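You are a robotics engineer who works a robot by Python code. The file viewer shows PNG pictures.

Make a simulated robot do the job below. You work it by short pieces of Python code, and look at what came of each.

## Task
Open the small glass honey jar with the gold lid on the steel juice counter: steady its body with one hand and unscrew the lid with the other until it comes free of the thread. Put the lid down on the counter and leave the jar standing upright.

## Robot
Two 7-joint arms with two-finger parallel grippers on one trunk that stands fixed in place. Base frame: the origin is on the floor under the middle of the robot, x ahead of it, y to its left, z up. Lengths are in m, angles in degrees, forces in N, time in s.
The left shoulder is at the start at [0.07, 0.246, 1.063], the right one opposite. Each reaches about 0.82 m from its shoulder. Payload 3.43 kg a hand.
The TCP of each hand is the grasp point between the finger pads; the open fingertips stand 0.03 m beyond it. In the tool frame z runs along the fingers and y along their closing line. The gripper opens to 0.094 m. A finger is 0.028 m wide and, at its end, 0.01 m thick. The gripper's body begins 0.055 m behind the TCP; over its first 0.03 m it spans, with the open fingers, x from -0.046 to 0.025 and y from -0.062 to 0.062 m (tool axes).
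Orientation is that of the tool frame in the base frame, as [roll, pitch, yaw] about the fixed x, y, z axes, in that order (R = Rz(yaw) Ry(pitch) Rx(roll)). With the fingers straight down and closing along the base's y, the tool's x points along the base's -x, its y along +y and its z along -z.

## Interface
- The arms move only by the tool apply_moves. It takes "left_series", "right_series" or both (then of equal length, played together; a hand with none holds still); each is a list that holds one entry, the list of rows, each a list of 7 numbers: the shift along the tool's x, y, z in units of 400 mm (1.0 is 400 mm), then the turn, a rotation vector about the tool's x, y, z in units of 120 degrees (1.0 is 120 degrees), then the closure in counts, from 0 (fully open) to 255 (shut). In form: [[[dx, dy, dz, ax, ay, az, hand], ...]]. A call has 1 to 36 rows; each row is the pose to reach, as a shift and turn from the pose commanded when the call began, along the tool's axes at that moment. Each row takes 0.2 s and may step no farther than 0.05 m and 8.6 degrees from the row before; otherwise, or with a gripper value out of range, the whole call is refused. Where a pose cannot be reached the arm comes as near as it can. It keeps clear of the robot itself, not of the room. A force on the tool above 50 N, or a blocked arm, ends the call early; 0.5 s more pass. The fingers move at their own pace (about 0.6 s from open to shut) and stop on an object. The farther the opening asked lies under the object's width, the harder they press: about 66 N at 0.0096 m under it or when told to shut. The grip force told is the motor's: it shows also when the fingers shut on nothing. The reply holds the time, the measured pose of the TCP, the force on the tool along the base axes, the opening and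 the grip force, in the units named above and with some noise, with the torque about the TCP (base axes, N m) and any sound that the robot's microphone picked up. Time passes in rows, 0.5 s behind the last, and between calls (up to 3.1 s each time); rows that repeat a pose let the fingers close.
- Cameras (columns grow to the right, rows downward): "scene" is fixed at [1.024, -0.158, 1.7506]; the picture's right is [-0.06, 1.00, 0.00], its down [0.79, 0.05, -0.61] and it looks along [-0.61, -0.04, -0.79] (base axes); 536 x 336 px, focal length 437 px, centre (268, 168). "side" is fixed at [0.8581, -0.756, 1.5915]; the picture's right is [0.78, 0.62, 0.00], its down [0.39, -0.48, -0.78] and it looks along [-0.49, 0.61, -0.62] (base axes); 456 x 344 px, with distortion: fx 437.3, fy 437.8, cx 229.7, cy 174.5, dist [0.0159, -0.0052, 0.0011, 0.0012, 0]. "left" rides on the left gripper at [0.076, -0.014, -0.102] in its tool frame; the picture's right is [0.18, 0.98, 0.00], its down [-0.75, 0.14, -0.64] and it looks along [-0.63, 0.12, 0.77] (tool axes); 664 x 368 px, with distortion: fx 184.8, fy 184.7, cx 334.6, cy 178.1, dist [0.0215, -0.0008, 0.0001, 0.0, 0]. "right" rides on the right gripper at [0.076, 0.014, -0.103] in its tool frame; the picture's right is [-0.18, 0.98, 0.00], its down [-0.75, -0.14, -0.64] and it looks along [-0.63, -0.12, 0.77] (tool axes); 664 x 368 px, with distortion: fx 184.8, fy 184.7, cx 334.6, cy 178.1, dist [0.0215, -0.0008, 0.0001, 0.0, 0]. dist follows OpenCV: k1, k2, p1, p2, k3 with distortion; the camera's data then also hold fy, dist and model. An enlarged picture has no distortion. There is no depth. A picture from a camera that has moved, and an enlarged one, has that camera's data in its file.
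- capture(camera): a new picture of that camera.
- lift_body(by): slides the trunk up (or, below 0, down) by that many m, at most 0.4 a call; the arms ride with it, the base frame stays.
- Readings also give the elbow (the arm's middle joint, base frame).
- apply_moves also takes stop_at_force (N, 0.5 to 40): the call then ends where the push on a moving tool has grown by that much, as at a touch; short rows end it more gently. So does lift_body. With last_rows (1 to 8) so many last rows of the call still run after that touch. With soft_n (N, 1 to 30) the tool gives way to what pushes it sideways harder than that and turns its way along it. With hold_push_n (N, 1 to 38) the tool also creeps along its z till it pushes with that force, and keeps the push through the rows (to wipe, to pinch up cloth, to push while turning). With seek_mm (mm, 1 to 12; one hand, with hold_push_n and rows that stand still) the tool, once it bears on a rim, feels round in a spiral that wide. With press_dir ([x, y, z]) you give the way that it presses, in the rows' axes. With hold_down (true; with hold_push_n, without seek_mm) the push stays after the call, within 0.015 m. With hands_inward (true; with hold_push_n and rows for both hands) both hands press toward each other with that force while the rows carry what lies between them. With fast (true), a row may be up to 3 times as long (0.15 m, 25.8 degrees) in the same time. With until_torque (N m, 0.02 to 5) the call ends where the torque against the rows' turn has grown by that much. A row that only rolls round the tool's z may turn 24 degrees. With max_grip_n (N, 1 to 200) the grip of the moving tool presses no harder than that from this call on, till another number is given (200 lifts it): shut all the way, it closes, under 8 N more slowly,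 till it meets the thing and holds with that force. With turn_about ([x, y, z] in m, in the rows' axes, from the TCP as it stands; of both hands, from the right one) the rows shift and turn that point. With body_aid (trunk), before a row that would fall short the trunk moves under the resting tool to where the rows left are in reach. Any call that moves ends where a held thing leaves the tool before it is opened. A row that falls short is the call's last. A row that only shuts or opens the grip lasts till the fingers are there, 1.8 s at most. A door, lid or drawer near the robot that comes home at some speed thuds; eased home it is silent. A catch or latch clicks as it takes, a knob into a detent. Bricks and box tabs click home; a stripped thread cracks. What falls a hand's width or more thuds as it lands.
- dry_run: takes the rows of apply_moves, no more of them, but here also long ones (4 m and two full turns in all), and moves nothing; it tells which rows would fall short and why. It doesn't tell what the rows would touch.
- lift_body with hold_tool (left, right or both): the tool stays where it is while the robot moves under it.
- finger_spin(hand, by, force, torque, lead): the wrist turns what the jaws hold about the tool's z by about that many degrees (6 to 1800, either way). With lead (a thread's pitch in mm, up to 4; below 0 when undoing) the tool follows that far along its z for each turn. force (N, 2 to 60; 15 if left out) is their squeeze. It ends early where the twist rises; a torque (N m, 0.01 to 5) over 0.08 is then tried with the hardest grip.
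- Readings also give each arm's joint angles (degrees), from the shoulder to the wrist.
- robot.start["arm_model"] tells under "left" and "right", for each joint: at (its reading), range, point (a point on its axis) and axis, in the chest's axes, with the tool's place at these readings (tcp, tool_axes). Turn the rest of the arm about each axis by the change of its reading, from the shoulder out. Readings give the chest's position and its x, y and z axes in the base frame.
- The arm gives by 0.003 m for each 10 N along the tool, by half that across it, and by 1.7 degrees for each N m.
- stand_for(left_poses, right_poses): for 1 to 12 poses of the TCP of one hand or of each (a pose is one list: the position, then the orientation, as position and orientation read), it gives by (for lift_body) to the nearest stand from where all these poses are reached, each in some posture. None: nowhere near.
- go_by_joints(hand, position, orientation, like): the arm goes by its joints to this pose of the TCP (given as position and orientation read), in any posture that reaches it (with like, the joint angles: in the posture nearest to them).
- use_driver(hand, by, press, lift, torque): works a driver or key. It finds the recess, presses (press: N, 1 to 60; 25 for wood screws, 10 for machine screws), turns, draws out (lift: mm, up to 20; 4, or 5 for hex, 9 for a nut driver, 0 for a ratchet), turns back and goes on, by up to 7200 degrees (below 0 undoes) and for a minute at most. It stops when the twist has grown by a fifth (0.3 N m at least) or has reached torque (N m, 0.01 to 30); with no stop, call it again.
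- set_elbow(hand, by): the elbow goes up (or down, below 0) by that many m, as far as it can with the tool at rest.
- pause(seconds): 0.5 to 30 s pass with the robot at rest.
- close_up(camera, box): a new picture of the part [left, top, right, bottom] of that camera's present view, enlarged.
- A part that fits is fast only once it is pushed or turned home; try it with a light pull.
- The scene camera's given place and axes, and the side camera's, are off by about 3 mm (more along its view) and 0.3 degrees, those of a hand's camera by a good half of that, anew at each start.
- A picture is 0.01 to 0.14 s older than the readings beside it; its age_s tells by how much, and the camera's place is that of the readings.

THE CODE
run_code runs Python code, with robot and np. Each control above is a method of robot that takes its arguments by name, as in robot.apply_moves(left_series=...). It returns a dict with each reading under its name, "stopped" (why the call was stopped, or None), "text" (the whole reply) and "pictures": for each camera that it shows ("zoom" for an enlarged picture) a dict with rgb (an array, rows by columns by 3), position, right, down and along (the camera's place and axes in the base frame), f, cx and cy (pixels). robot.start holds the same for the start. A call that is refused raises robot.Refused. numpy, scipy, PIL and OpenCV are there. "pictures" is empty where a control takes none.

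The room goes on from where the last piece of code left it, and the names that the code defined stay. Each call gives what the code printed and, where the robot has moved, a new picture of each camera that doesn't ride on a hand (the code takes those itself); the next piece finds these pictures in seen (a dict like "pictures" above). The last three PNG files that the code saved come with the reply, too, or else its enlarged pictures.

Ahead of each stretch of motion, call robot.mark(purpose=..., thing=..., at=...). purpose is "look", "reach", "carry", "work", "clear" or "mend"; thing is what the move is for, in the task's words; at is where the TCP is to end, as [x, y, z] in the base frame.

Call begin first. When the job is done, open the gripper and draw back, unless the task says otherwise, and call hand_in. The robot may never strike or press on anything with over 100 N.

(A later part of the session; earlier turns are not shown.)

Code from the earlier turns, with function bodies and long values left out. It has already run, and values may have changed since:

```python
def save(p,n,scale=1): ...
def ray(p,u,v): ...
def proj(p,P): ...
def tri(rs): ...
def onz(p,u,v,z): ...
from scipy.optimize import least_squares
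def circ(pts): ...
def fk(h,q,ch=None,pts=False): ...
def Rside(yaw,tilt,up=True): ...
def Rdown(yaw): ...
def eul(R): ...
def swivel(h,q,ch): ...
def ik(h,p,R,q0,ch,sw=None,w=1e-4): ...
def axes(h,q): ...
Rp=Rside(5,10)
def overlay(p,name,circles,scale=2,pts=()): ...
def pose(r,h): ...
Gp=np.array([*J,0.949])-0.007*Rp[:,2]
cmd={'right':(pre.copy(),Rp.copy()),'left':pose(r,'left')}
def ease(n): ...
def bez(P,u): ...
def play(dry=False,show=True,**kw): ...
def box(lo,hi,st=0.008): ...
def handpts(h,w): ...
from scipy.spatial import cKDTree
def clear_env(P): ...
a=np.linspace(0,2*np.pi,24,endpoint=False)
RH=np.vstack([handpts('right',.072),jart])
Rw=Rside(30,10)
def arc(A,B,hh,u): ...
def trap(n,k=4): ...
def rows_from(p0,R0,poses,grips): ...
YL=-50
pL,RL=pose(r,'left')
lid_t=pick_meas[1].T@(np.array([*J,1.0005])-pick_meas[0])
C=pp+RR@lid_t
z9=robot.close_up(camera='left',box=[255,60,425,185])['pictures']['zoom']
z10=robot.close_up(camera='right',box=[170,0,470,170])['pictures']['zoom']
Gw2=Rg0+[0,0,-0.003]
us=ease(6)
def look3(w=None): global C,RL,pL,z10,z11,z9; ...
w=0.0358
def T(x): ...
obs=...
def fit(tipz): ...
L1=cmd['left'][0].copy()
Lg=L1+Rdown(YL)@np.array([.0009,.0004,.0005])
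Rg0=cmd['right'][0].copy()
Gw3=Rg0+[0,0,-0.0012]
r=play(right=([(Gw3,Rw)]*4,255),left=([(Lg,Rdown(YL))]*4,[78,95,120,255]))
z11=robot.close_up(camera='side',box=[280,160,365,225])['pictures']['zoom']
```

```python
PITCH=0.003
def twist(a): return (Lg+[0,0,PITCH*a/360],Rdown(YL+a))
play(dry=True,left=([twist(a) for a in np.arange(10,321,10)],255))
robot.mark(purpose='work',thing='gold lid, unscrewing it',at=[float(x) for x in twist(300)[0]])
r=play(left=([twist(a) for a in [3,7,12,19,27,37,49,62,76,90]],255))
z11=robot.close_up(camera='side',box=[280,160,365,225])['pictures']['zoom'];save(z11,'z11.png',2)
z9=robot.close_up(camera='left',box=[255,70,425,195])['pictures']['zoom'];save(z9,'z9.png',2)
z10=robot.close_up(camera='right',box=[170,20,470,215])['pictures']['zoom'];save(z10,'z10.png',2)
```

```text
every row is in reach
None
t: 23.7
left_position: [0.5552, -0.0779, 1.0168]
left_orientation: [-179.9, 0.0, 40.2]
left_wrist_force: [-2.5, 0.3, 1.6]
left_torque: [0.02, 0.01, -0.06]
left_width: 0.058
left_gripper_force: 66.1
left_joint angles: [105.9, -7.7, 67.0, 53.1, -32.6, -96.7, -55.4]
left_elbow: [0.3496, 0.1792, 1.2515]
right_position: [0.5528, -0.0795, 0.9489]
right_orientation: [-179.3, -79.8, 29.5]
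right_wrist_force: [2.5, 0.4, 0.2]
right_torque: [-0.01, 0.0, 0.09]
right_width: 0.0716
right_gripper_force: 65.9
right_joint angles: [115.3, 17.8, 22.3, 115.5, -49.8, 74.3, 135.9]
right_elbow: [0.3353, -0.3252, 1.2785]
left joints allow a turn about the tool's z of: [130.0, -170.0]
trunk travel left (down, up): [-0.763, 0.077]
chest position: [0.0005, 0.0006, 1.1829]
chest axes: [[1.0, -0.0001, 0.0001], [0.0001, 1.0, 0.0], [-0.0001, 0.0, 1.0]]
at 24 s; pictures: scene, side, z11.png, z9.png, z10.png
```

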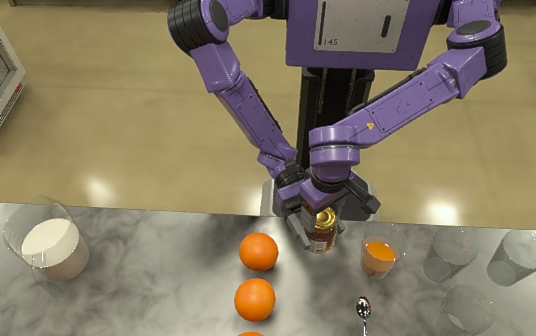

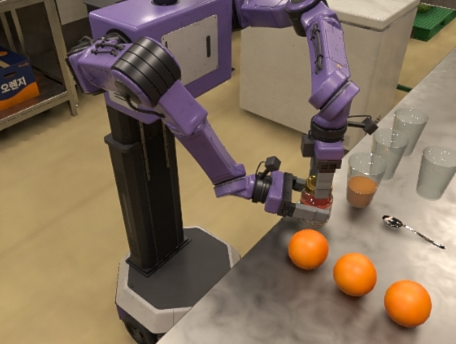

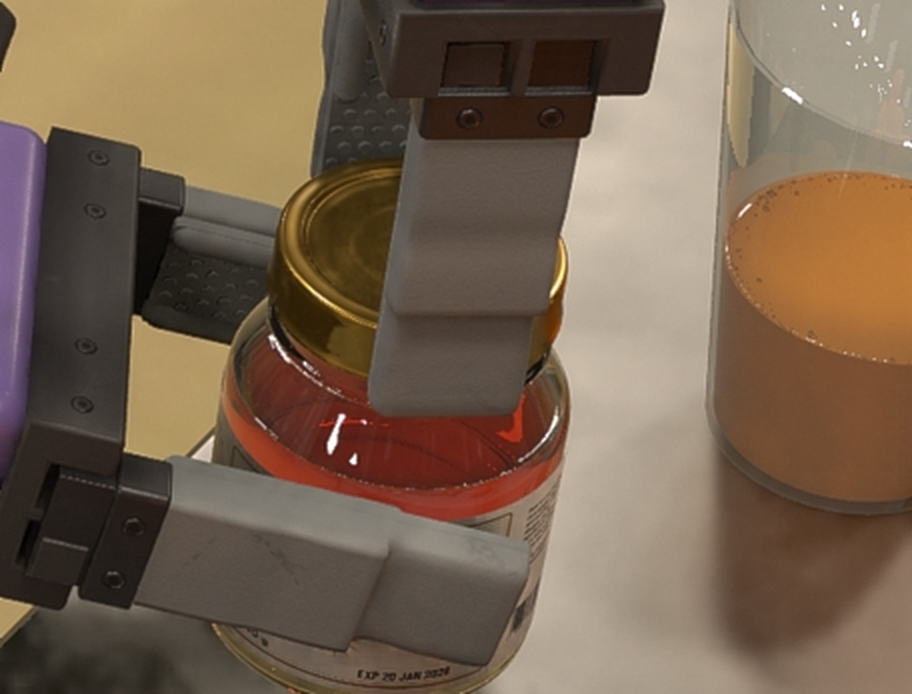

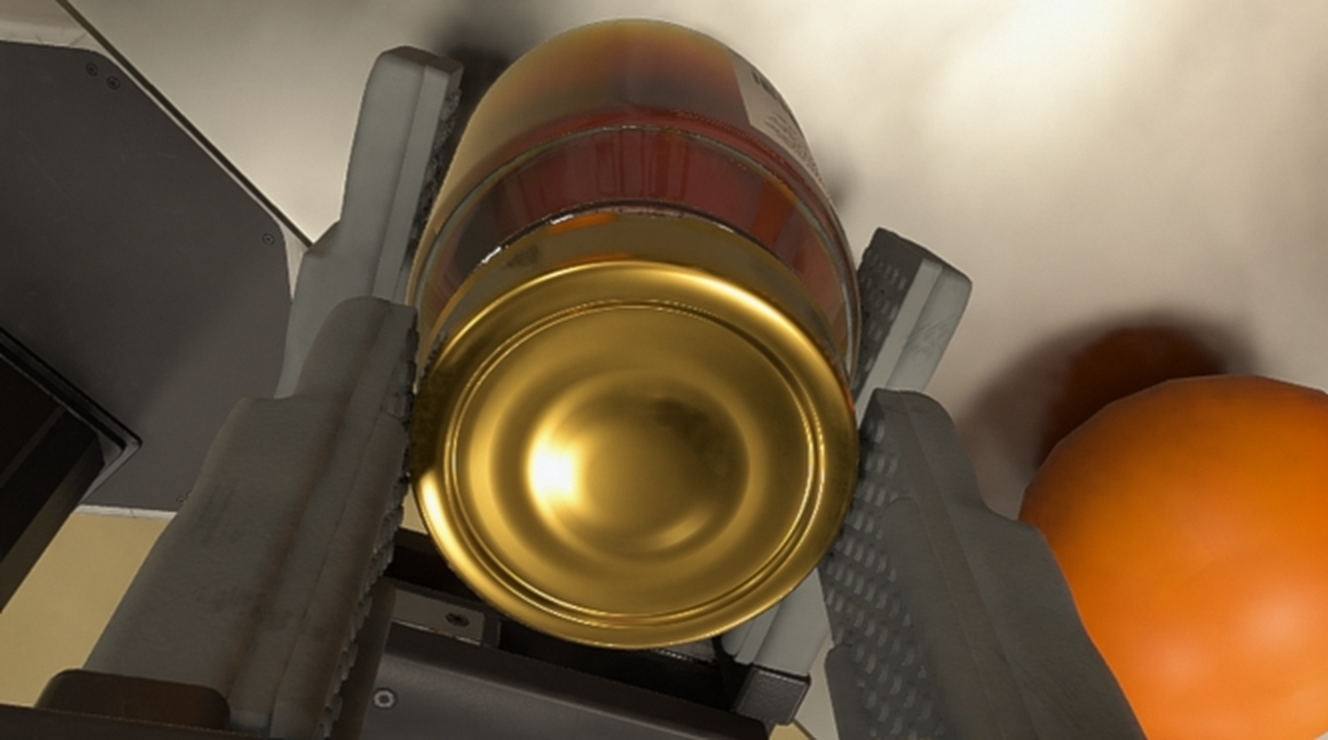

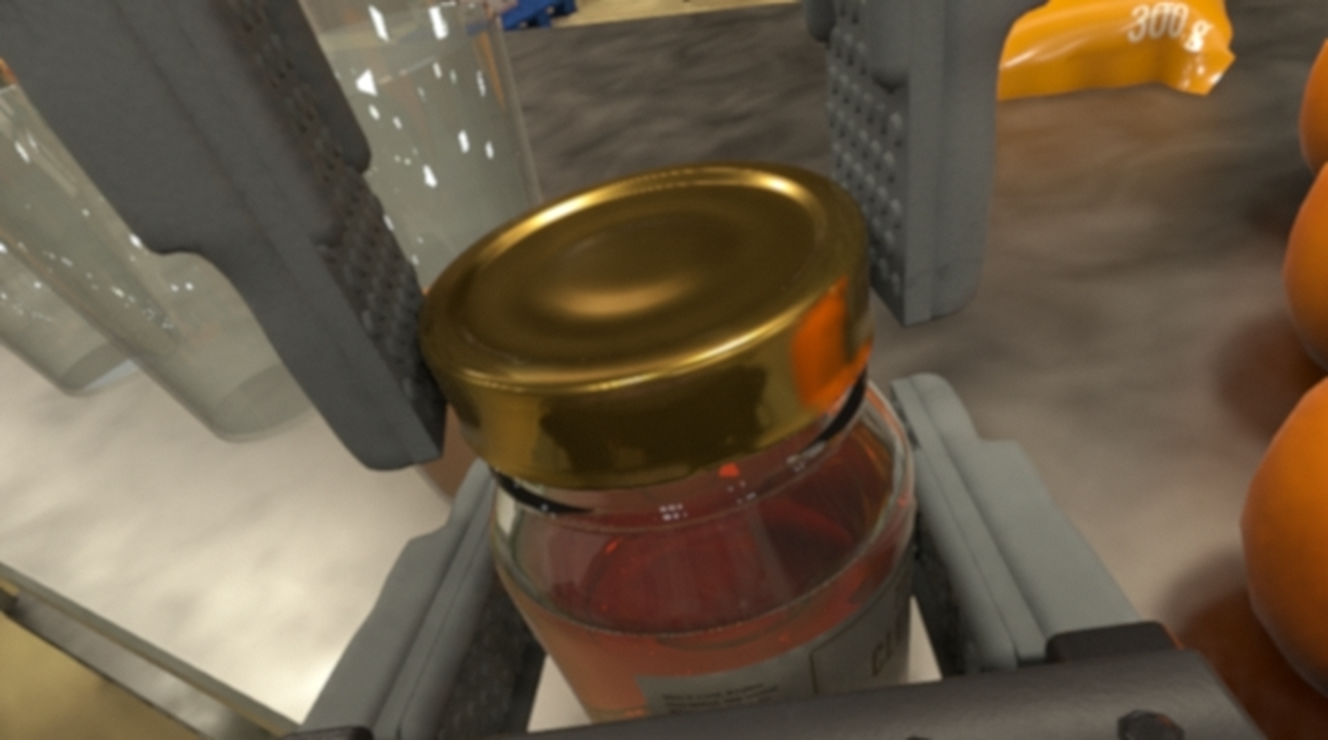

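```python
angs=[100,115,135,157,179,201,223,245,266,284,298,307,310,310,310]
pull=[0,0,0,0,.0002,.0004,.0006,.0008,.001,.0013,.0017,.0021,.0025,.0025,.0025]
poses=[(twist(a)[0]+[0,0,d],twist(a)[1]) for a,d in zip(angs,pull)]
play(dry=True,left=(poses,255))
r=play(left=(poses,255))
z11=robot.close_up(camera='side',box=[280,160,365,225])['pictures']['zoom'];save(z11,'z11.png',2)
z9=robot.close_up(camera='left',box=[255,70,425,195])['pictures']['zoom'];save(z9,'z9.png',2)
z10=robot.close_up(camera='right',box=[170,20,470,215])['pictures']['zoom'];save(z10,'z10.png',2)
```

```text
every row is in reach
None
t: 27.9
left_position: [0.5562, -0.0762, 1.0219]
left_orientation: [179.9, 0.1, -99.9]
left_wrist_force: [-2.5, 2.5, -0.1]
left_mean force: [-0.88, 1.68, -0.08]
left_torque: [0.07, 0.07, 0.01]
left_width: 0.058
left_gripper_force: 65.5
left_joint angles: [120.4, -18.6, 37.1, 52.8, -0.4, -83.7, 147.7]
left_elbow: [0.3121, 0.1352, 1.3012]
right_position: [0.5508, -0.0797, 0.9481]
right_orientation: [-179.5, -79.9, 29.4]
right_wrist_force: [1.3, -3.1, 0.8]
right_mean force: [0.55, -2.49, 0.3]
right_torque: [0.03, 0.02, 0.0]
right_width: 0.0716
right_gripper_force: 65.6
right_joint angles: [115.2, 17.7, 22.3, 115.6, -49.8, 74.8, 135.6]
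right_elbow: [0.3335, -0.3238, 1.2765]
left joints allow a turn about the tool's z of: [350.0, -20.0]
trunk travel left (down, up): [-0.763, 0.077]
chest position: [0.0006, 0.0004, 1.1831]
chest axes: [[1.0, 0.0, 0.0], [0.0, 1.0, 0.0001], [0.0, -0.0001, 1.0]]
at 28 s; pictures: scene, side, z11.png, z9.png, z10.png
```

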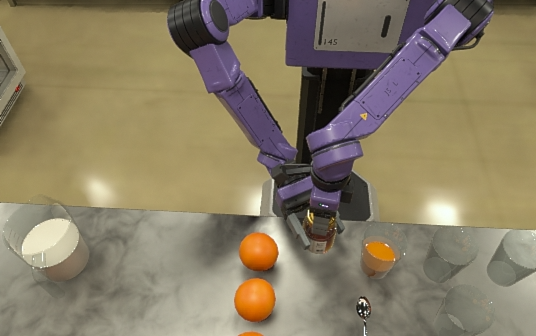

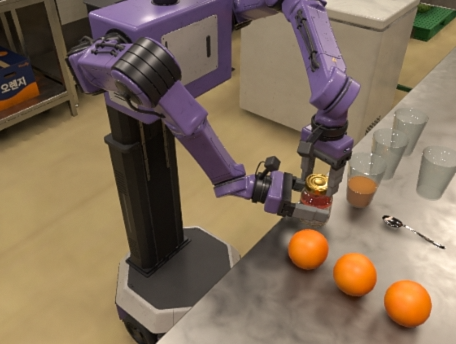

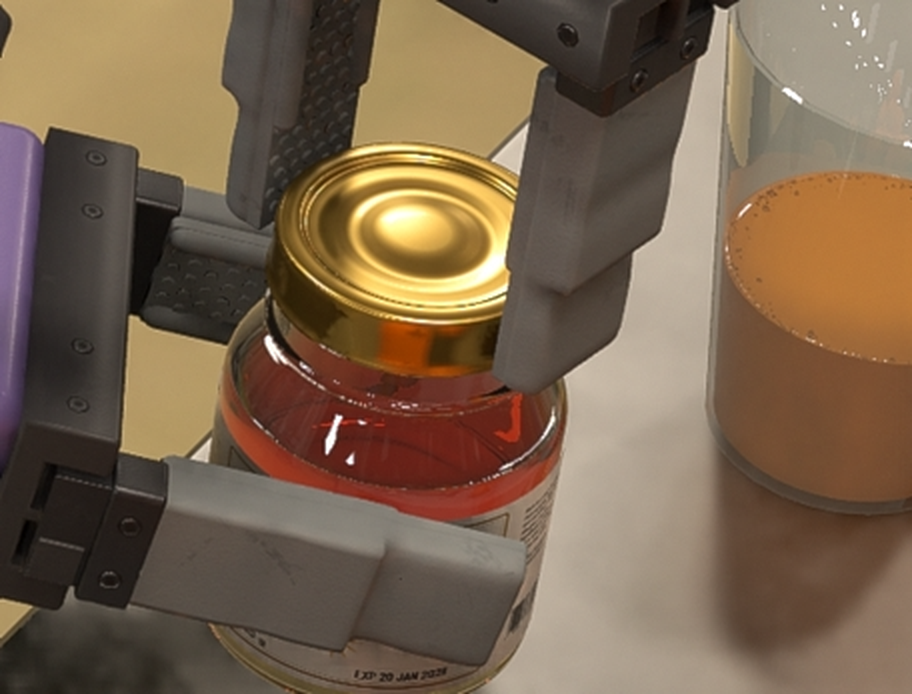

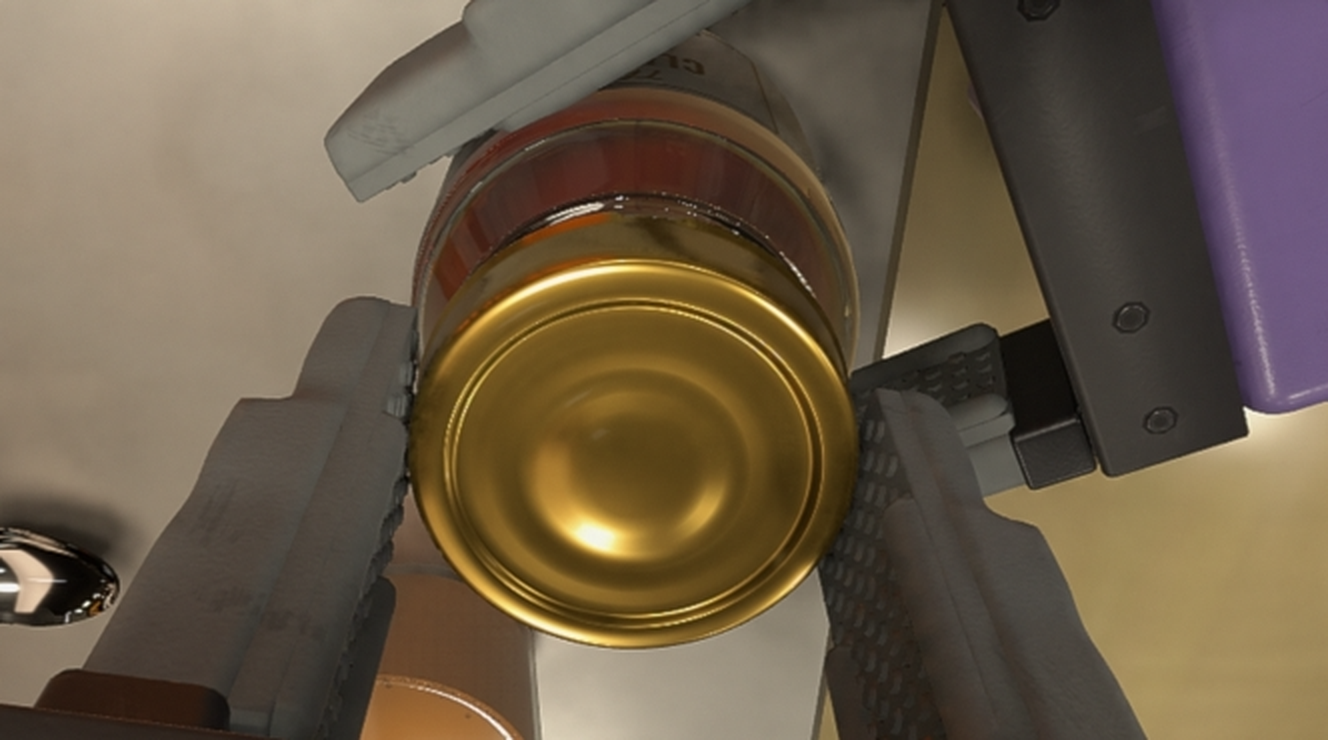

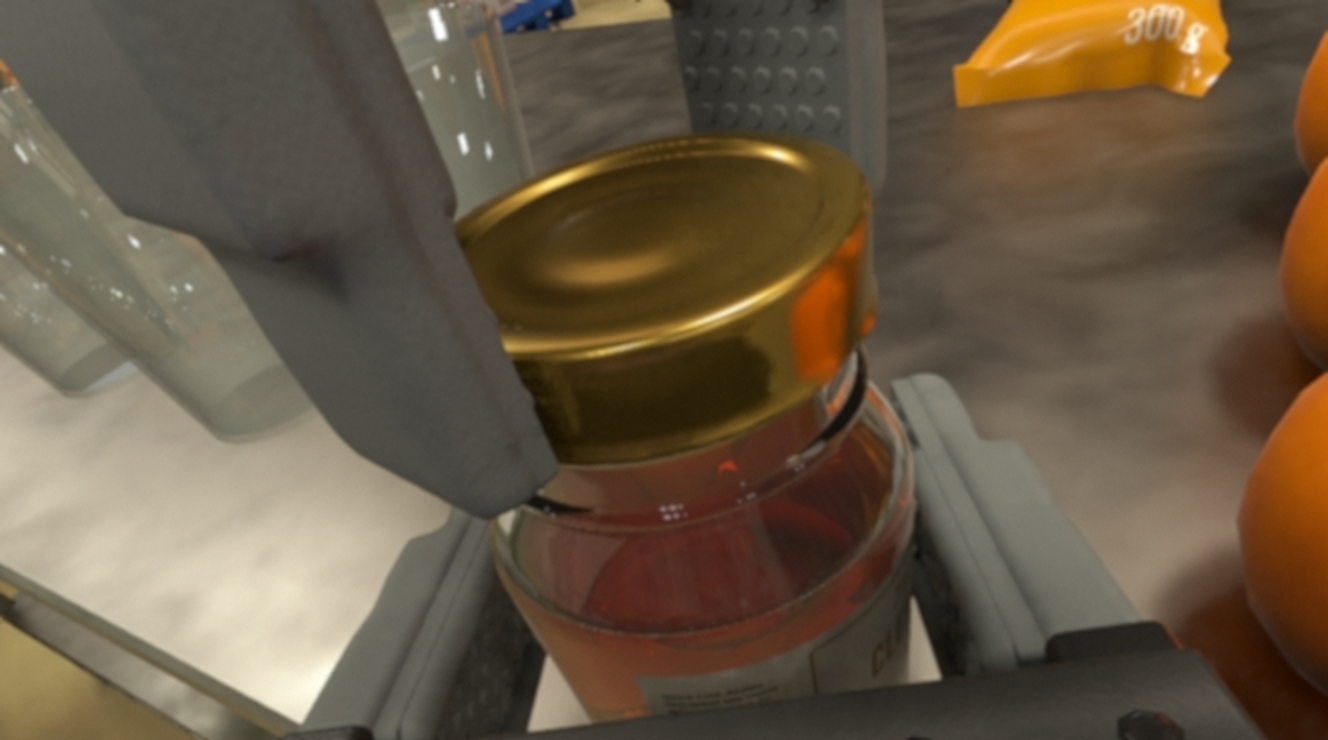

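```python
L1,RL1=cmd['left'];L1=L1.copy()
Lup=L1+[-.0003,.0006,.03]
robot.mark(purpose='carry',thing='gold lid, lifting it off the jar',at=[float(x) for x in Lup])
r=play(left=([(L1+[-.0003,.0006,d],RL1) for d in (.002,.005,.01,.015,.02,.025,.03)],255),stop_at_force=8)
z11=robot.close_up(camera='side',box=[270,145,375,230])['pictures']['zoom'];save(z11,'z11.png',2)
z10=robot.close_up(camera='right',box=[150,0,490,215])['pictures']['zoom'];save(z10,'z10.png',2)
```

```text
None
t: 29.9
left_position: [0.5559, -0.0777, 1.0521]
left_orientation: [180.0, 0.0, -99.9]
left_wrist_force: [0.4, 0.4, 0.6]
left_torque: [0.01, 0.02, 0.01]
left_width: 0.058
left_gripper_force: 65.6
left_joint angles: [122.6, -17.5, 39.7, 52.0, 0.5, -88.2, 149.6]
left_elbow: [0.3086, 0.1406, 1.3092]
right_position: [0.552, -0.0801, 0.9481]
right_orientation: [-179.6, -79.9, 29.7]
right_wrist_force: [0.8, -0.2, 2.0]
right_torque: [0.05, -0.04, 0.03]
right_width: 0.0716
right_gripper_force: 65.9
right_joint angles: [115.3, 17.7, 22.4, 115.7, -49.8, 74.8, 135.5]
right_elbow: [0.3335, -0.3238, 1.2765]
left joints allow a turn about the tool's z of: [360.0, -20.0]
trunk travel left (down, up): [-0.763, 0.077]
chest position: [0.0007, 0.0005, 1.1826]
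chest axes: [[1.0, 0.0, -0.0001], [0.0, 1.0, 0.0001], [0.0001, -0.0001, 1.0]]
at 30 s; pictures: scene, side, z11.png, z10.png
```

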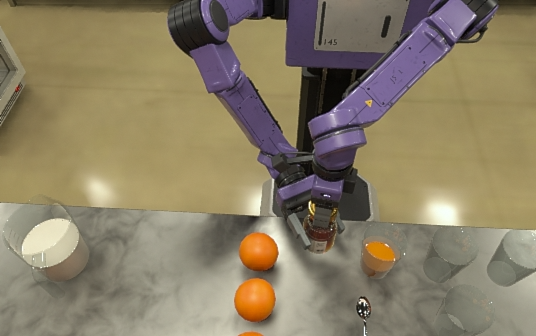

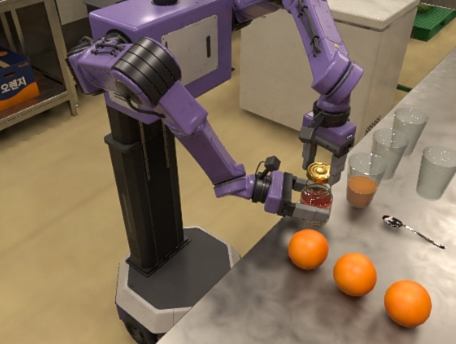

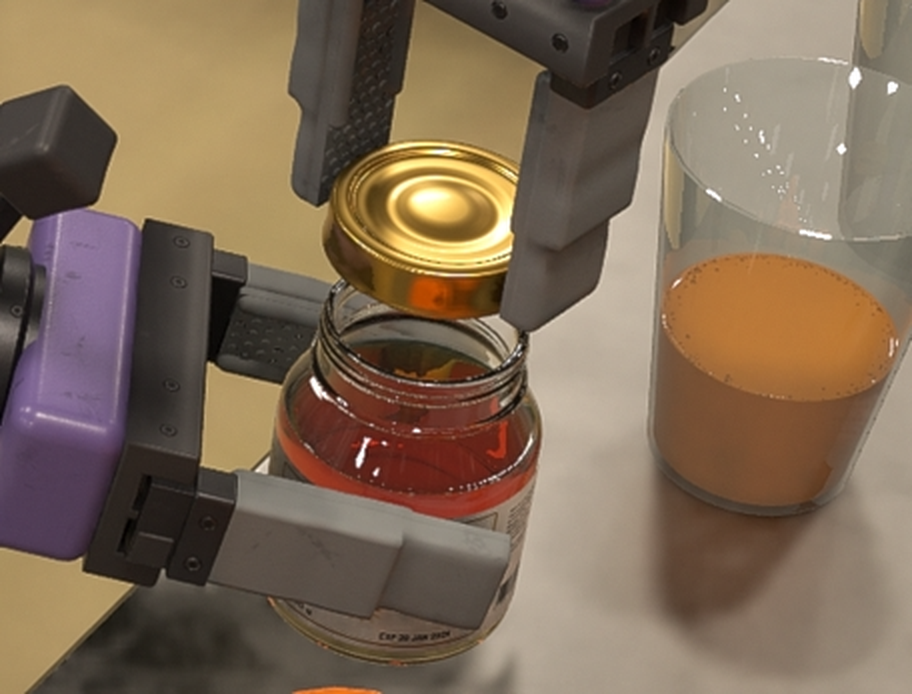

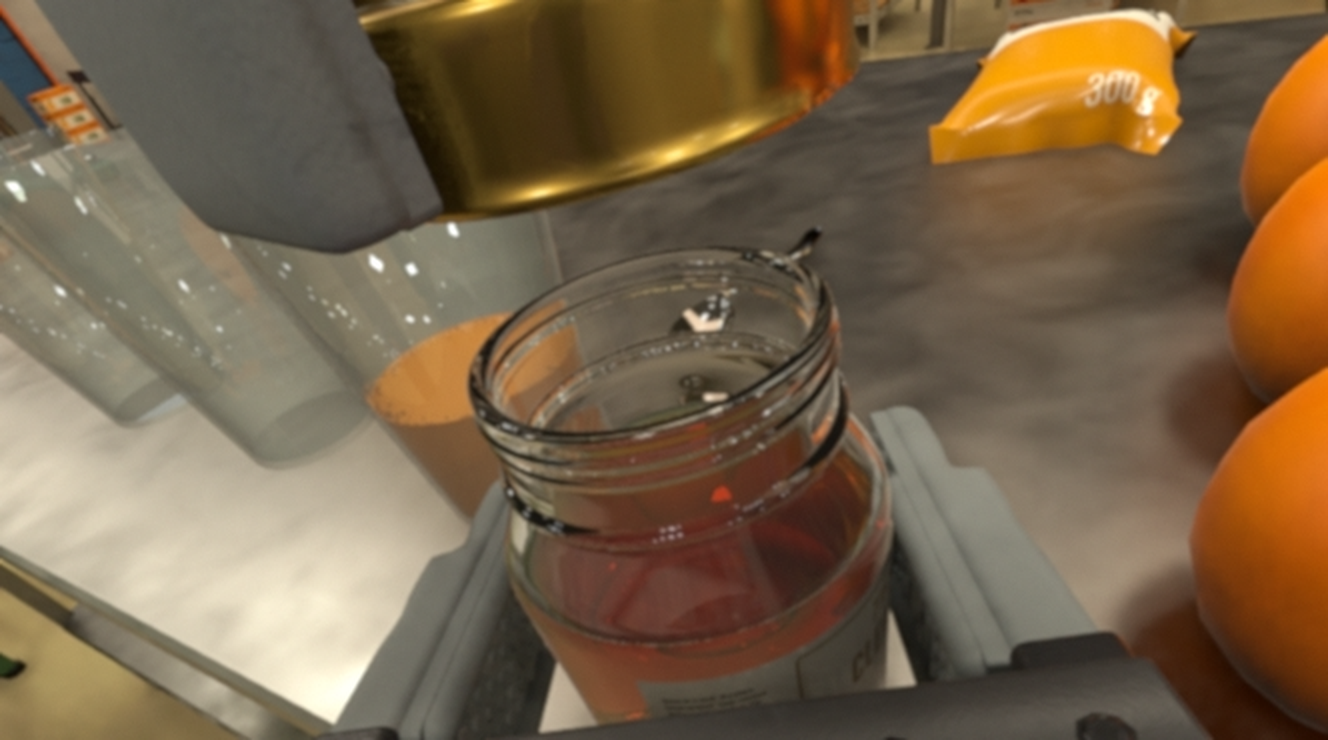

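```python
N=34
A0=cmd['right'][0].copy();L1,RL1=cmd['left'];L1=L1.copy()
ur=ease(N)
rp=[(arc(A0,Gp+[0,0,.003],0.125,u),Rside(30-25*u,10)) for u in ur]
Ld=np.array([0.566,-0.074,0.938])
lp=[(bez([L1,L1+[0,.015,.13],L1+[-.005,.05,.2],[0.566,-0.065,1.16],Ld+[0,0,.13],Ld],u),RL1) for u in ease(N)]
lidpts=np.vstack([np.c_[.029*np.cos(a),.029*np.sin(a),0*a+z] for z in (.017,.032)])
LH=np.vstack([handpts('left',.058),lidpts])
np.set_printoptions(precision=3)
for (p,R),(p2,R2) in zip(rp,lp):
    A=RH@R.T+p;B=LH@R2.T+p2
    print(p,round(min(clear_env(A).values()),3),p2,round(min(clear_env(B).values()),3),'hands',round(cKDTree(A).query(B)[0].min(),3))
play(dry=True,right=(rp,255),left=(lp,255))
```

```text
[ 0.552 -0.08   0.948] 0.04 [ 0.557 -0.078  1.054] 0.061 hands 0.024
[ 0.552 -0.08   0.95 ] 0.04 [ 0.557 -0.077  1.059] 0.062 hands 0.026
[ 0.552 -0.08   0.955] 0.04 [ 0.557 -0.076  1.066] 0.064 hands 0.029
[ 0.552 -0.081  0.961] 0.04 [ 0.557 -0.075  1.076] 0.067 hands 0.033
[ 0.552 -0.081  0.968] 0.041 [ 0.557 -0.073  1.088] 0.072 hands 0.038
[ 0.553 -0.082  0.977] 0.042 [ 0.557 -0.071  1.101] 0.08 hands 0.041
[ 0.554 -0.083  0.986] 0.043 [ 0.557 -0.068  1.115] 0.09 hands 0.044
[ 0.555 -0.086  0.997] 0.044 [ 0.557 -0.066  1.129] 0.1 hands 0.048
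[ 0.558 -0.091  1.007] 0.046 [ 0.557 -0.063  1.142] 0.111 hands 0.053
[ 0.562 -0.098  1.018] 0.045 [ 0.557 -0.06   1.155] 0.121 hands 0.055
[ 0.567 -0.107  1.028] 0.04 [ 0.557 -0.058  1.165] 0.13 hands 0.055
[ 0.574 -0.119  1.037] 0.034 [ 0.557 -0.056  1.173] 0.137 hands 0.054
[ 0.582 -0.133  1.046] 0.029 [ 0.557 -0.054  1.178] 0.142 hands 0.056
[ 0.592 -0.15   1.053] 0.027 [ 0.558 -0.054  1.18 ] 0.144 hands 0.064
[ 0.603 -0.17   1.058] 0.029 [ 0.558 -0.054  1.179] 0.142 hands 0.077
[ 0.615 -0.191  1.062] 0.035 [ 0.559 -0.054  1.175] 0.138 hands 0.087
[ 0.627 -0.212  1.063] 0.035 [ 0.56  -0.055  1.168] 0.131 hands 0.093
[ 0.639 -0.234  1.063] 0.034 [ 0.561 -0.057  1.157] 0.122 hands 0.099
[ 0.651 -0.255  1.06 ] 0.039 [ 0.562 -0.059  1.145] 0.111 hands 0.108
[ 0.662 -0.274  1.056] 0.043 [ 0.563 -0.061  1.13 ] 0.098 hands 0.118
[ 0.672 -0.291  1.05 ] 0.045 [ 0.563 -0.063  1.113] 0.084 hands 0.13
[ 0.68  -0.306  1.042] 0.049 [ 0.564 -0.066  1.096] 0.071 hands 0.137
[ 0.687 -0.318  1.033] 0.053 [ 0.565 -0.068  1.077] 0.06 hands 0.137
[ 0.692 -0.327  1.023] 0.056 [ 0.565 -0.069  1.059] 0.052 hands 0.136
[ 0.696 -0.334  1.013] 0.056 [ 0.565 -0.071  1.04 ] 0.051 hands 0.134
[ 0.698 -0.338  1.003] 0.056 [ 0.566 -0.072  1.022] 0.051 hands 0.131
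[ 0.7   -0.341  0.993] 0.054 [ 0.566 -0.073  1.005] 0.052 hands 0.129
[ 0.701 -0.343  0.983] 0.053 [ 0.566 -0.073  0.989] 0.048 hands 0.126
[ 0.701 -0.344  0.975] 0.053 [ 0.566 -0.074  0.975] 0.039 hands 0.123
[ 0.702 -0.344  0.967] 0.052 [ 0.566 -0.074  0.962] 0.035 hands 0.12
[ 0.702 -0.344  0.961] 0.051 [ 0.566 -0.074  0.952] 0.034 hands 0.118
[ 0.702 -0.344  0.957] 0.051 [ 0.566 -0.074  0.944] 0.034 hands 0.117
[ 0.702 -0.344  0.954] 0.051 [ 0.566 -0.074  0.94 ] 0.034 hands 0.116
[ 0.702 -0.344  0.953] 0.051 [ 0.566 -0.074  0.938] 0.034 hands 0.116
every row is in reach
at 30 s; pictures: scene, side
```

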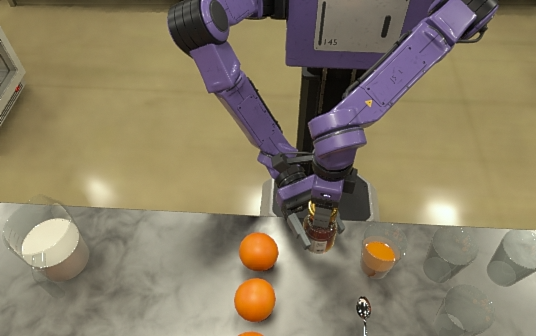

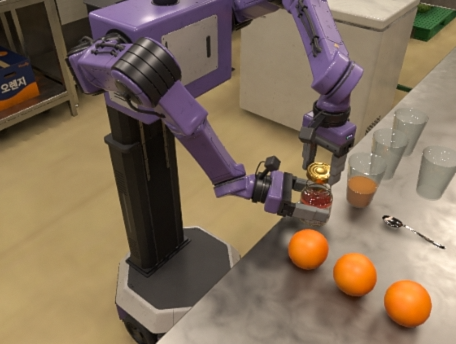

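```python
rp=[(arc(A0,Gp+[0,0,.002],0.13,u),Rside(30-25*u,10)) for u in ur]
robot.mark(purpose='carry',thing='open honey jar back to its place, making room for the lid',at=[float(x) for x in Gp])
r=play(right=(rp,255),left=(lp,255))
if r['stopped'] is None and np.linalg.norm(r['left_wrist_force'])<3:
    robot.mark(purpose='carry',thing='gold lid, onto the counter',at=[0.566,-0.074,0.933])
    r=play(left=([(Ld-[0,0,d],RL1) for d in np.arange(1,8)*.0012],255),stop_at_force=3)
z11=robot.close_up(camera='side',box=[270,165,375,250])['pictures']['zoom'];save(z11,'z11.png',2)
z8=robot.close_up(camera='scene',box=[125,190,385,336])['pictures']['zoom'];save(z8,'z8.png',2.5)
```

```text
None
t: 38.0
left_position: [0.5663, -0.0727, 0.9373]
left_orientation: [180.0, 0.0, -99.9]
left_wrist_force: [0.1, 0.2, -0.7]
left_torque: [-0.03, -0.02, -0.01]
left_width: 0.058
left_gripper_force: 65.4
left_joint angles: [110.1, -20.1, 33.4, 49.8, -6.6, -75.4, 144.6]
left_elbow: [0.3279, 0.1307, 1.251]
right_position: [0.7033, -0.3444, 0.9522]
right_orientation: [-179.3, -79.8, 4.5]
right_wrist_force: [0.5, 1.1, -4.1]
right_torque: [-0.04, 0.03, 0.0]
right_width: 0.0716
right_gripper_force: 66.0
right_joint angles: [111.1, 36.4, 18.2, 85.4, -47.3, 51.1, 154.2]
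right_elbow: [0.3038, -0.4099, 1.2405]
left joints allow a turn about the tool's z of: [340.0, -20.0]
right joints allow a turn about the tool's z of: [120.0, -360.0]
trunk travel left (down, up): [-0.763, 0.077]
chest position: [0.0003, -0.002, 1.1837]
chest axes: [[1.0, 0.0, -0.0009], [0.0, 1.0, 0.0005], [0.0009, -0.0005, 1.0]]
stopped in row 7 (left hand): the force on the tool changed by as much as was asked; the commanded pose now lies on the row's line, as far along as the tool got
t: 40.2
left_position: [0.565, -0.0733, 0.9322]
left_orientation: [-180.0, 0.0, -99.8]
left_wrist_force: [0.1, -0.7, 1.5]
left_torque: [-0.02, 0.02, 0.01]
left_width: 0.058
left_gripper_force: 65.3
left_joint angles: [109.5, -20.2, 33.0, 49.6, -6.8, -74.7, 144.2]
left_elbow: [0.3267, 0.1327, 1.2489]
right_position: [0.7032, -0.3446, 0.9521]
right_orientation: [-179.3, -79.8, 4.5]
right_wrist_force: [-0.1, -0.2, -4.1]
right_torque: [0.03, 0.03, -0.01]
right_width: 0.0716
right_gripper_force: 65.9
right_joint angles: [111.1, 36.4, 18.2, 85.4, -47.3, 51.1, 154.2]
right_elbow: [0.3038, -0.4099, 1.2405]
left joints allow a turn about the tool's z of: [340.0, -20.0]
trunk travel left (down, up): [-0.763, 0.077]
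chest position: [0.0003, -0.0021, 1.1836]
chest axes: [[1.0, -0.0001, -0.0008], [0.0001, 1.0, 0.0007], [0.0008, -0.0007, 1.0]]
stopped in row 7 (left hand): the force on the tool changed by as much as was asked; the commanded pose now lies on the row's line, as far along as the tool got
at 40 s; pictures: scene, side, z11.png, z8.png
```

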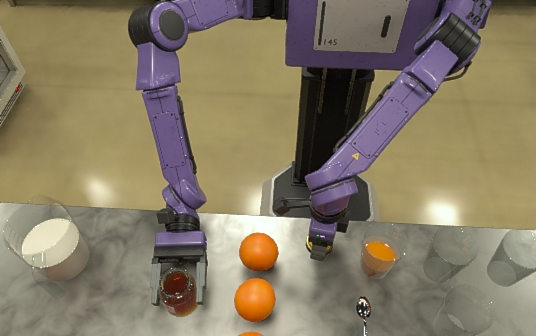

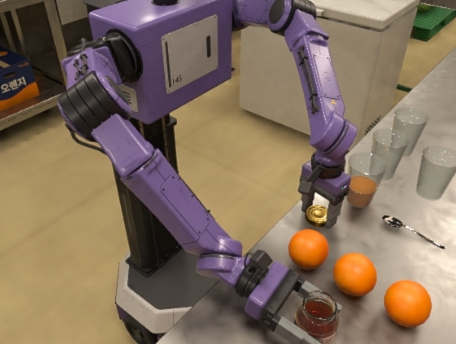

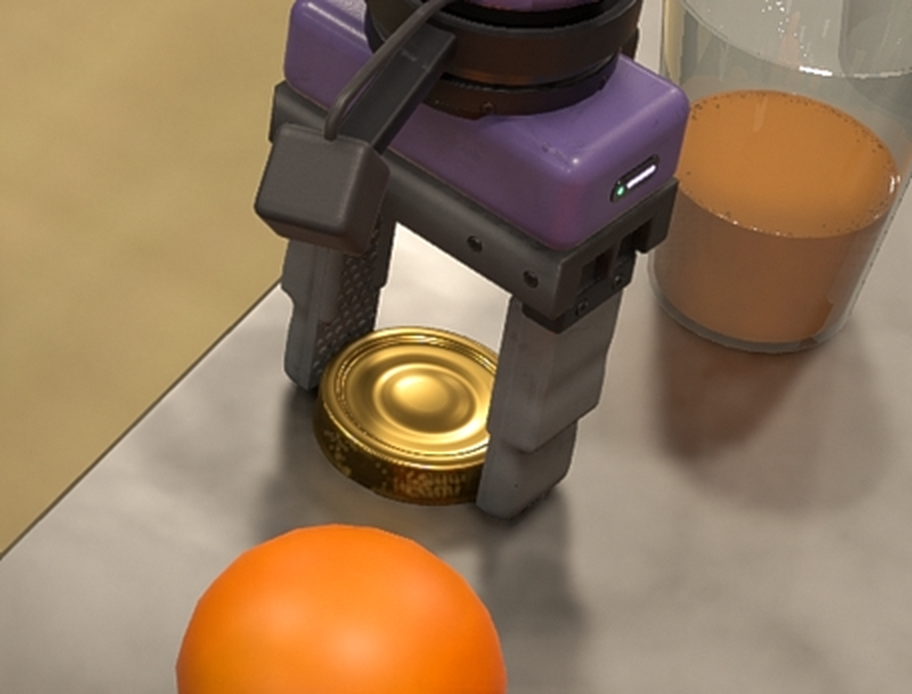

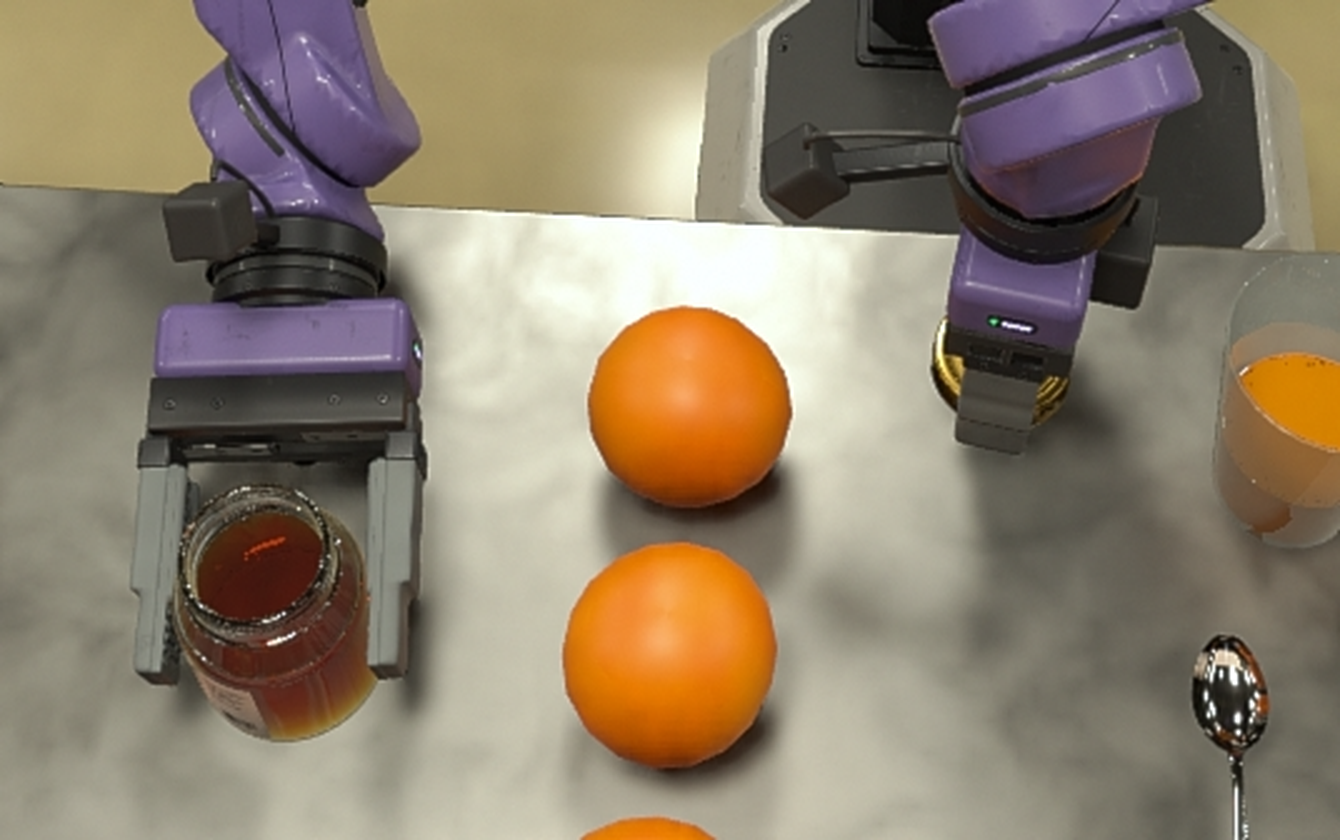

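```python
A1=cmd['right'][0].copy();L2,RL2=cmd['left']
robot.mark(purpose='carry',thing='open honey jar, standing it on the counter',at=[0.703,-0.3445,0.948])
r=play(right=([(A1-[0,0,d],Rp) for d in (.001,.002,.003,.004,.0048,.0055)],255),left=([(L2,RL2)]*6,[95,78,60,48,48,48]),stop_at_force=4)
```

```text
None
t: 42.1
left_position: [0.5651, -0.073, 0.932]
left_orientation: [179.8, 0.0, -99.9]
left_wrist_force: [0.6, -0.3, 0.2]
left_torque: [0.0, 0.02, 0.02]
left_width: 0.0764
left_gripper_force: 0.1
left_joint angles: [109.2, -20.3, 32.9, 49.3, -6.7, -75.0, 144.2]
left_elbow: [0.3294, 0.1307, 1.2471]
right_position: [0.7019, -0.345, 0.9488]
right_orientation: [-179.6, -79.9, 4.9]
right_wrist_force: [0.0, -0.5, -2.2]
right_torque: [-0.03, 0.0, 0.0]
right_width: 0.0716
right_gripper_force: 64.9
right_joint angles: [110.0, 36.2, 18.4, 84.6, -47.8, 51.8, 154.3]
right_elbow: [0.3029, -0.4097, 1.2384]
left joints allow a turn about the tool's z of: [340.0, -20.0]
right joints allow a turn about the tool's z of: [120.0, -360.0]
trunk travel left (down, up): [-0.763, 0.077]
chest position: [0.0001, -0.0019, 1.1837]
chest axes: [[1.0, 0.0, -0.0006], [0.0, 1.0, 0.0005], [0.0006, -0.0005, 1.0]]
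at 42 s; pictures: scene, side
```

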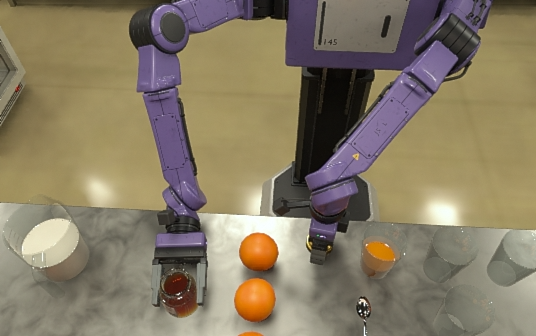

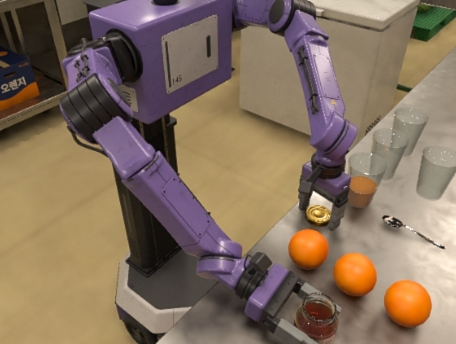

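```python
A2=cmd['right'][0]-[0,0,.0004]
Rend=A2-0.135*Rp[:,2]+[0,0,0.07]
rp=[(A2,Rp)]*4+[(bez([A2,A2-0.10*Rp[:,2],Rend],u),Rp) for u in ease(10)]
rg=[70,45,15,0]+[0]*10
Lend=np.array([0.51,-0.03,1.15])
lp=[(bez([L2,L2+[0,0,.17],Lend],u),RL2) for u in ease(14)]
lg=[48]*3+[40,30,20,10]+[0]*7
print(min(min(clear_env(handpts('left',.094)@R.T+p).values()) for p,R in lp),min(min(clear_env(handpts('right',.094)@R.T+p).values()) for p,R in rp))
d=robot.dry_run(right_series=[rows_from(*cmd['right'],rp,rg)],left_series=[rows_from(*cmd['left'],lp,lg)])['text'];print(d)
if 'every row' in d:
    robot.mark(purpose='clear',thing='honey jar and gold lid',at=[float(x) for x in Rend])
    r=play(right=(rp,rg),left=(lp,lg))
    z11=robot.close_up(camera='side',box=[240,150,456,344])['pictures']['zoom'];save(z11,'z11.png',2.5)
    z8=robot.close_up(camera='scene',box=[125,190,415,336])['pictures']['zoom'];save(z8,'z8.png',2.5)
    z6=robot.close_up(camera='right',box=[270,95,420,190])['pictures']['zoom'];save(z6,'z6.png',1.5)
```

```text
0.03351043698952868 0.03967332575976327
every row is in reach
None
t: 45.6
left_position: [0.5095, -0.0304, 1.1494]
left_orientation: [179.8, -0.1, -99.9]
left_wrist_force: [0.2, 0.1, -0.1]
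left_torque: [0.03, -0.01, 0.02]
left_width: 0.0943
left_gripper_force: 0.1
left_joint angles: [141.2, -6.2, 43.2, 71.3, 4.9, -90.9, 151.4]
left_elbow: [0.2645, 0.1963, 1.3938]
right_position: [0.5687, -0.3559, 1.0428]
right_orientation: [-179.6, -79.9, 4.8]
right_wrist_force: [0.1, 0.2, -0.4]
right_torque: [-0.02, 0.02, 0.01]
right_width: 0.0937
right_gripper_force: 0.0
right_joint angles: [150.8, 51.0, -5.9, 122.6, -48.3, 54.2, 140.0]
right_elbow: [0.1852, -0.4742, 1.3222]
left joints allow a turn about the tool's z of: [360.0, -30.0]
right joints allow a turn about the tool's z of: [70.0, -210.0]
trunk travel left (down, up): [-0.763, 0.077]
chest position: [0.0006, -0.0001, 1.1836]
chest axes: [[1.0, 0.0, -0.0002], [0.0, 1.0, 0.0001], [0.0002, -0.0001, 1.0]]
at 46 s; pictures: scene, side, z11.png, z8.png, z6.png
```

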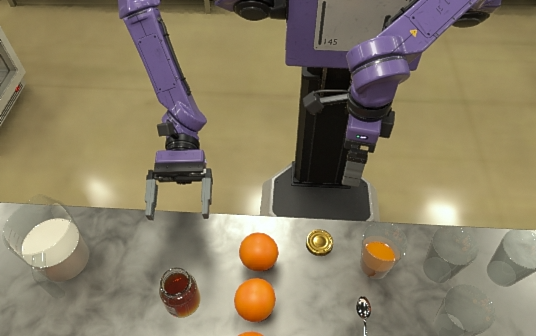

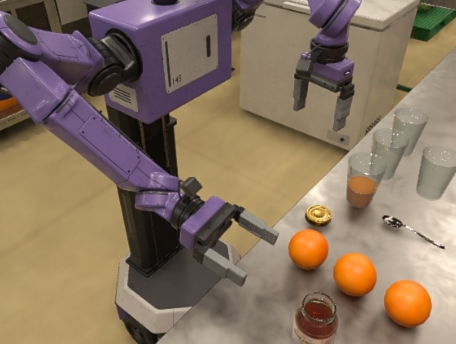

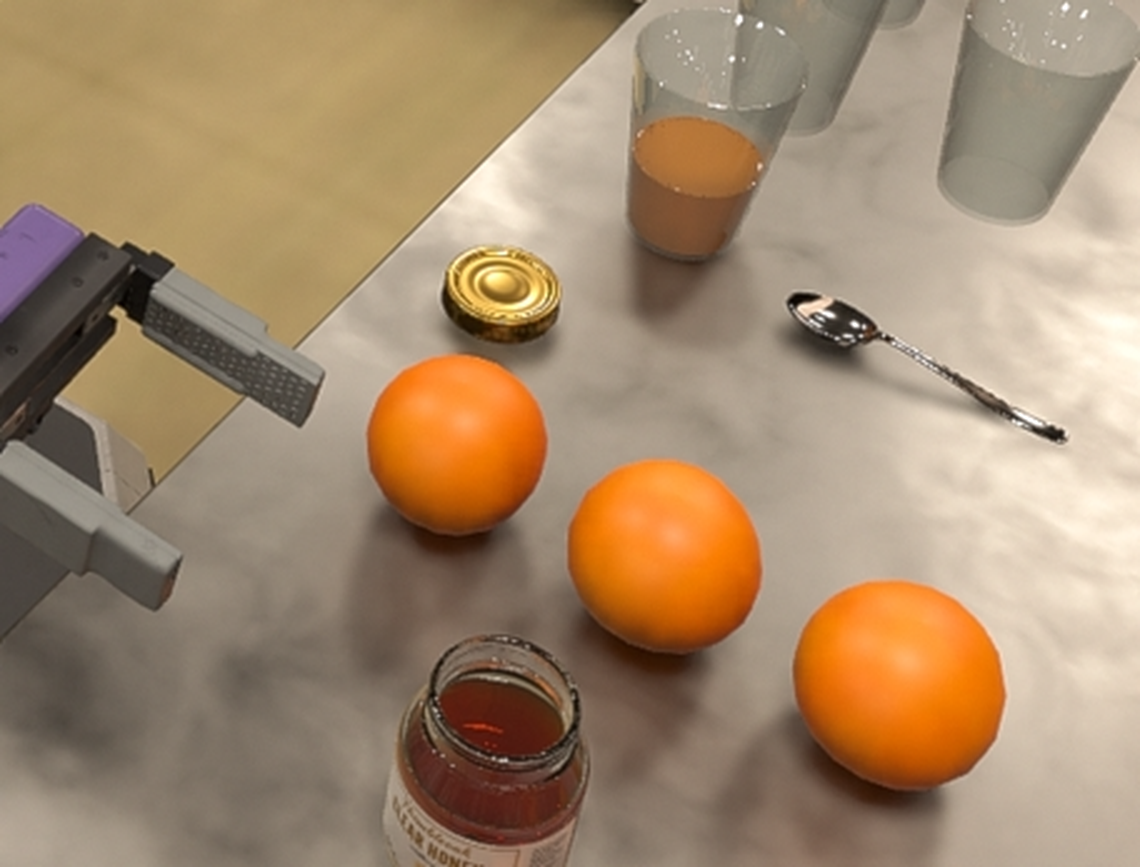

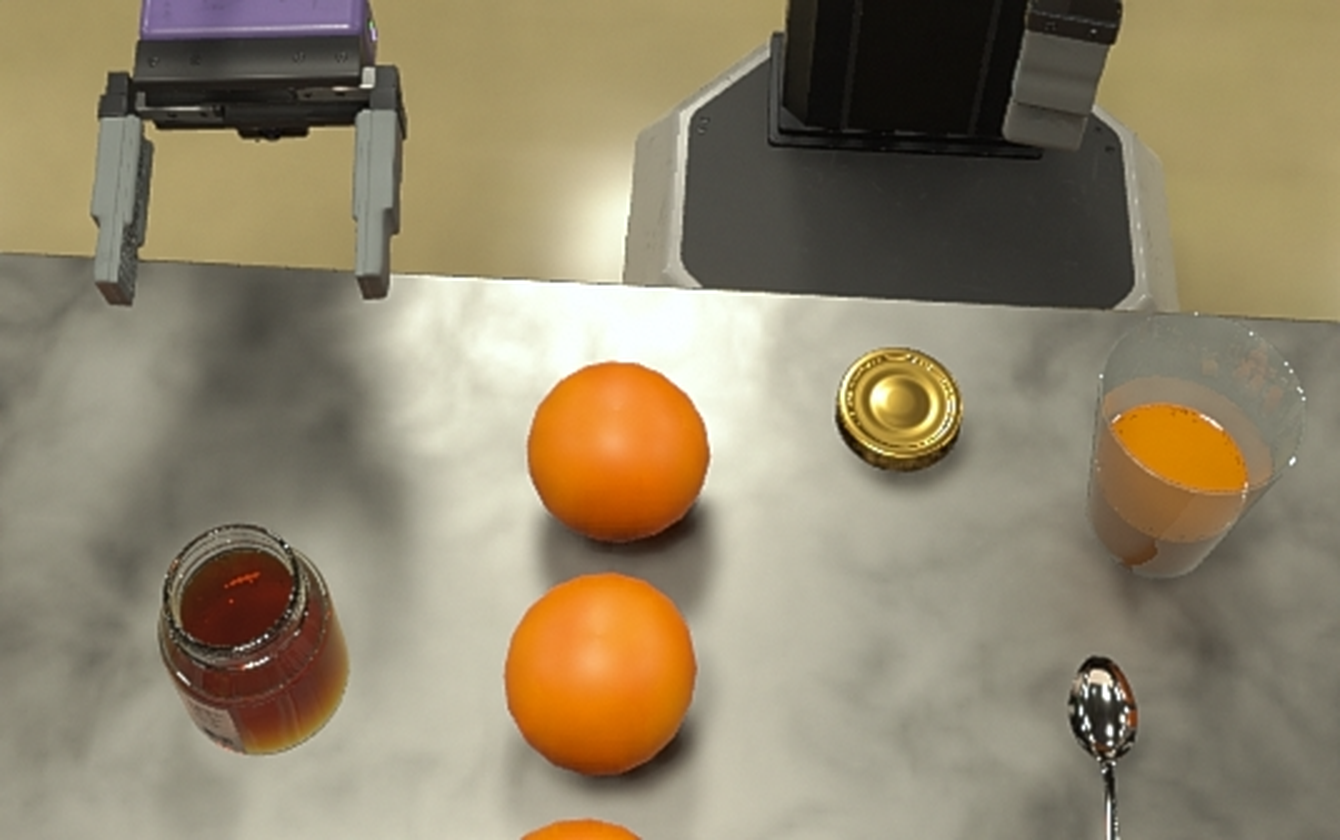

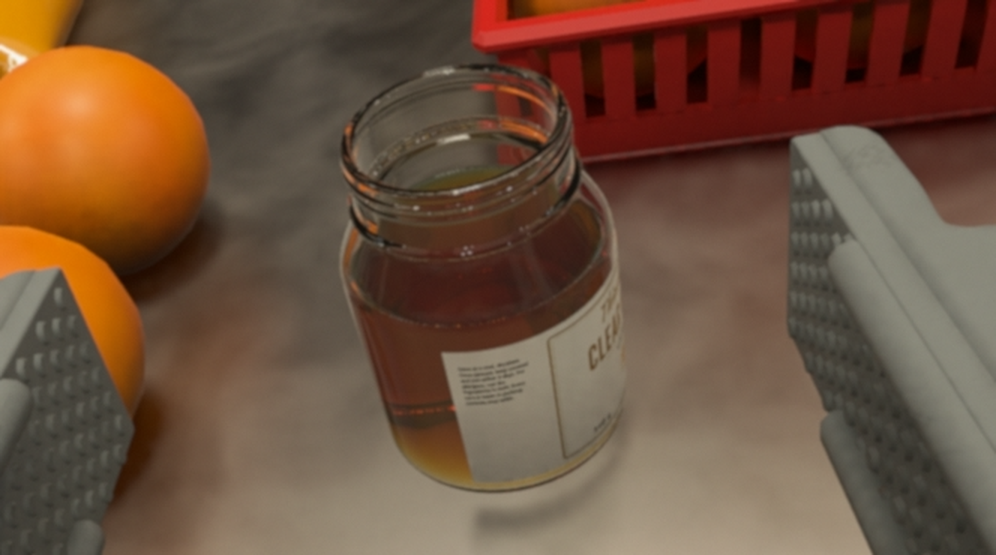

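Request:
hand_in()

```text
Handed in.
```

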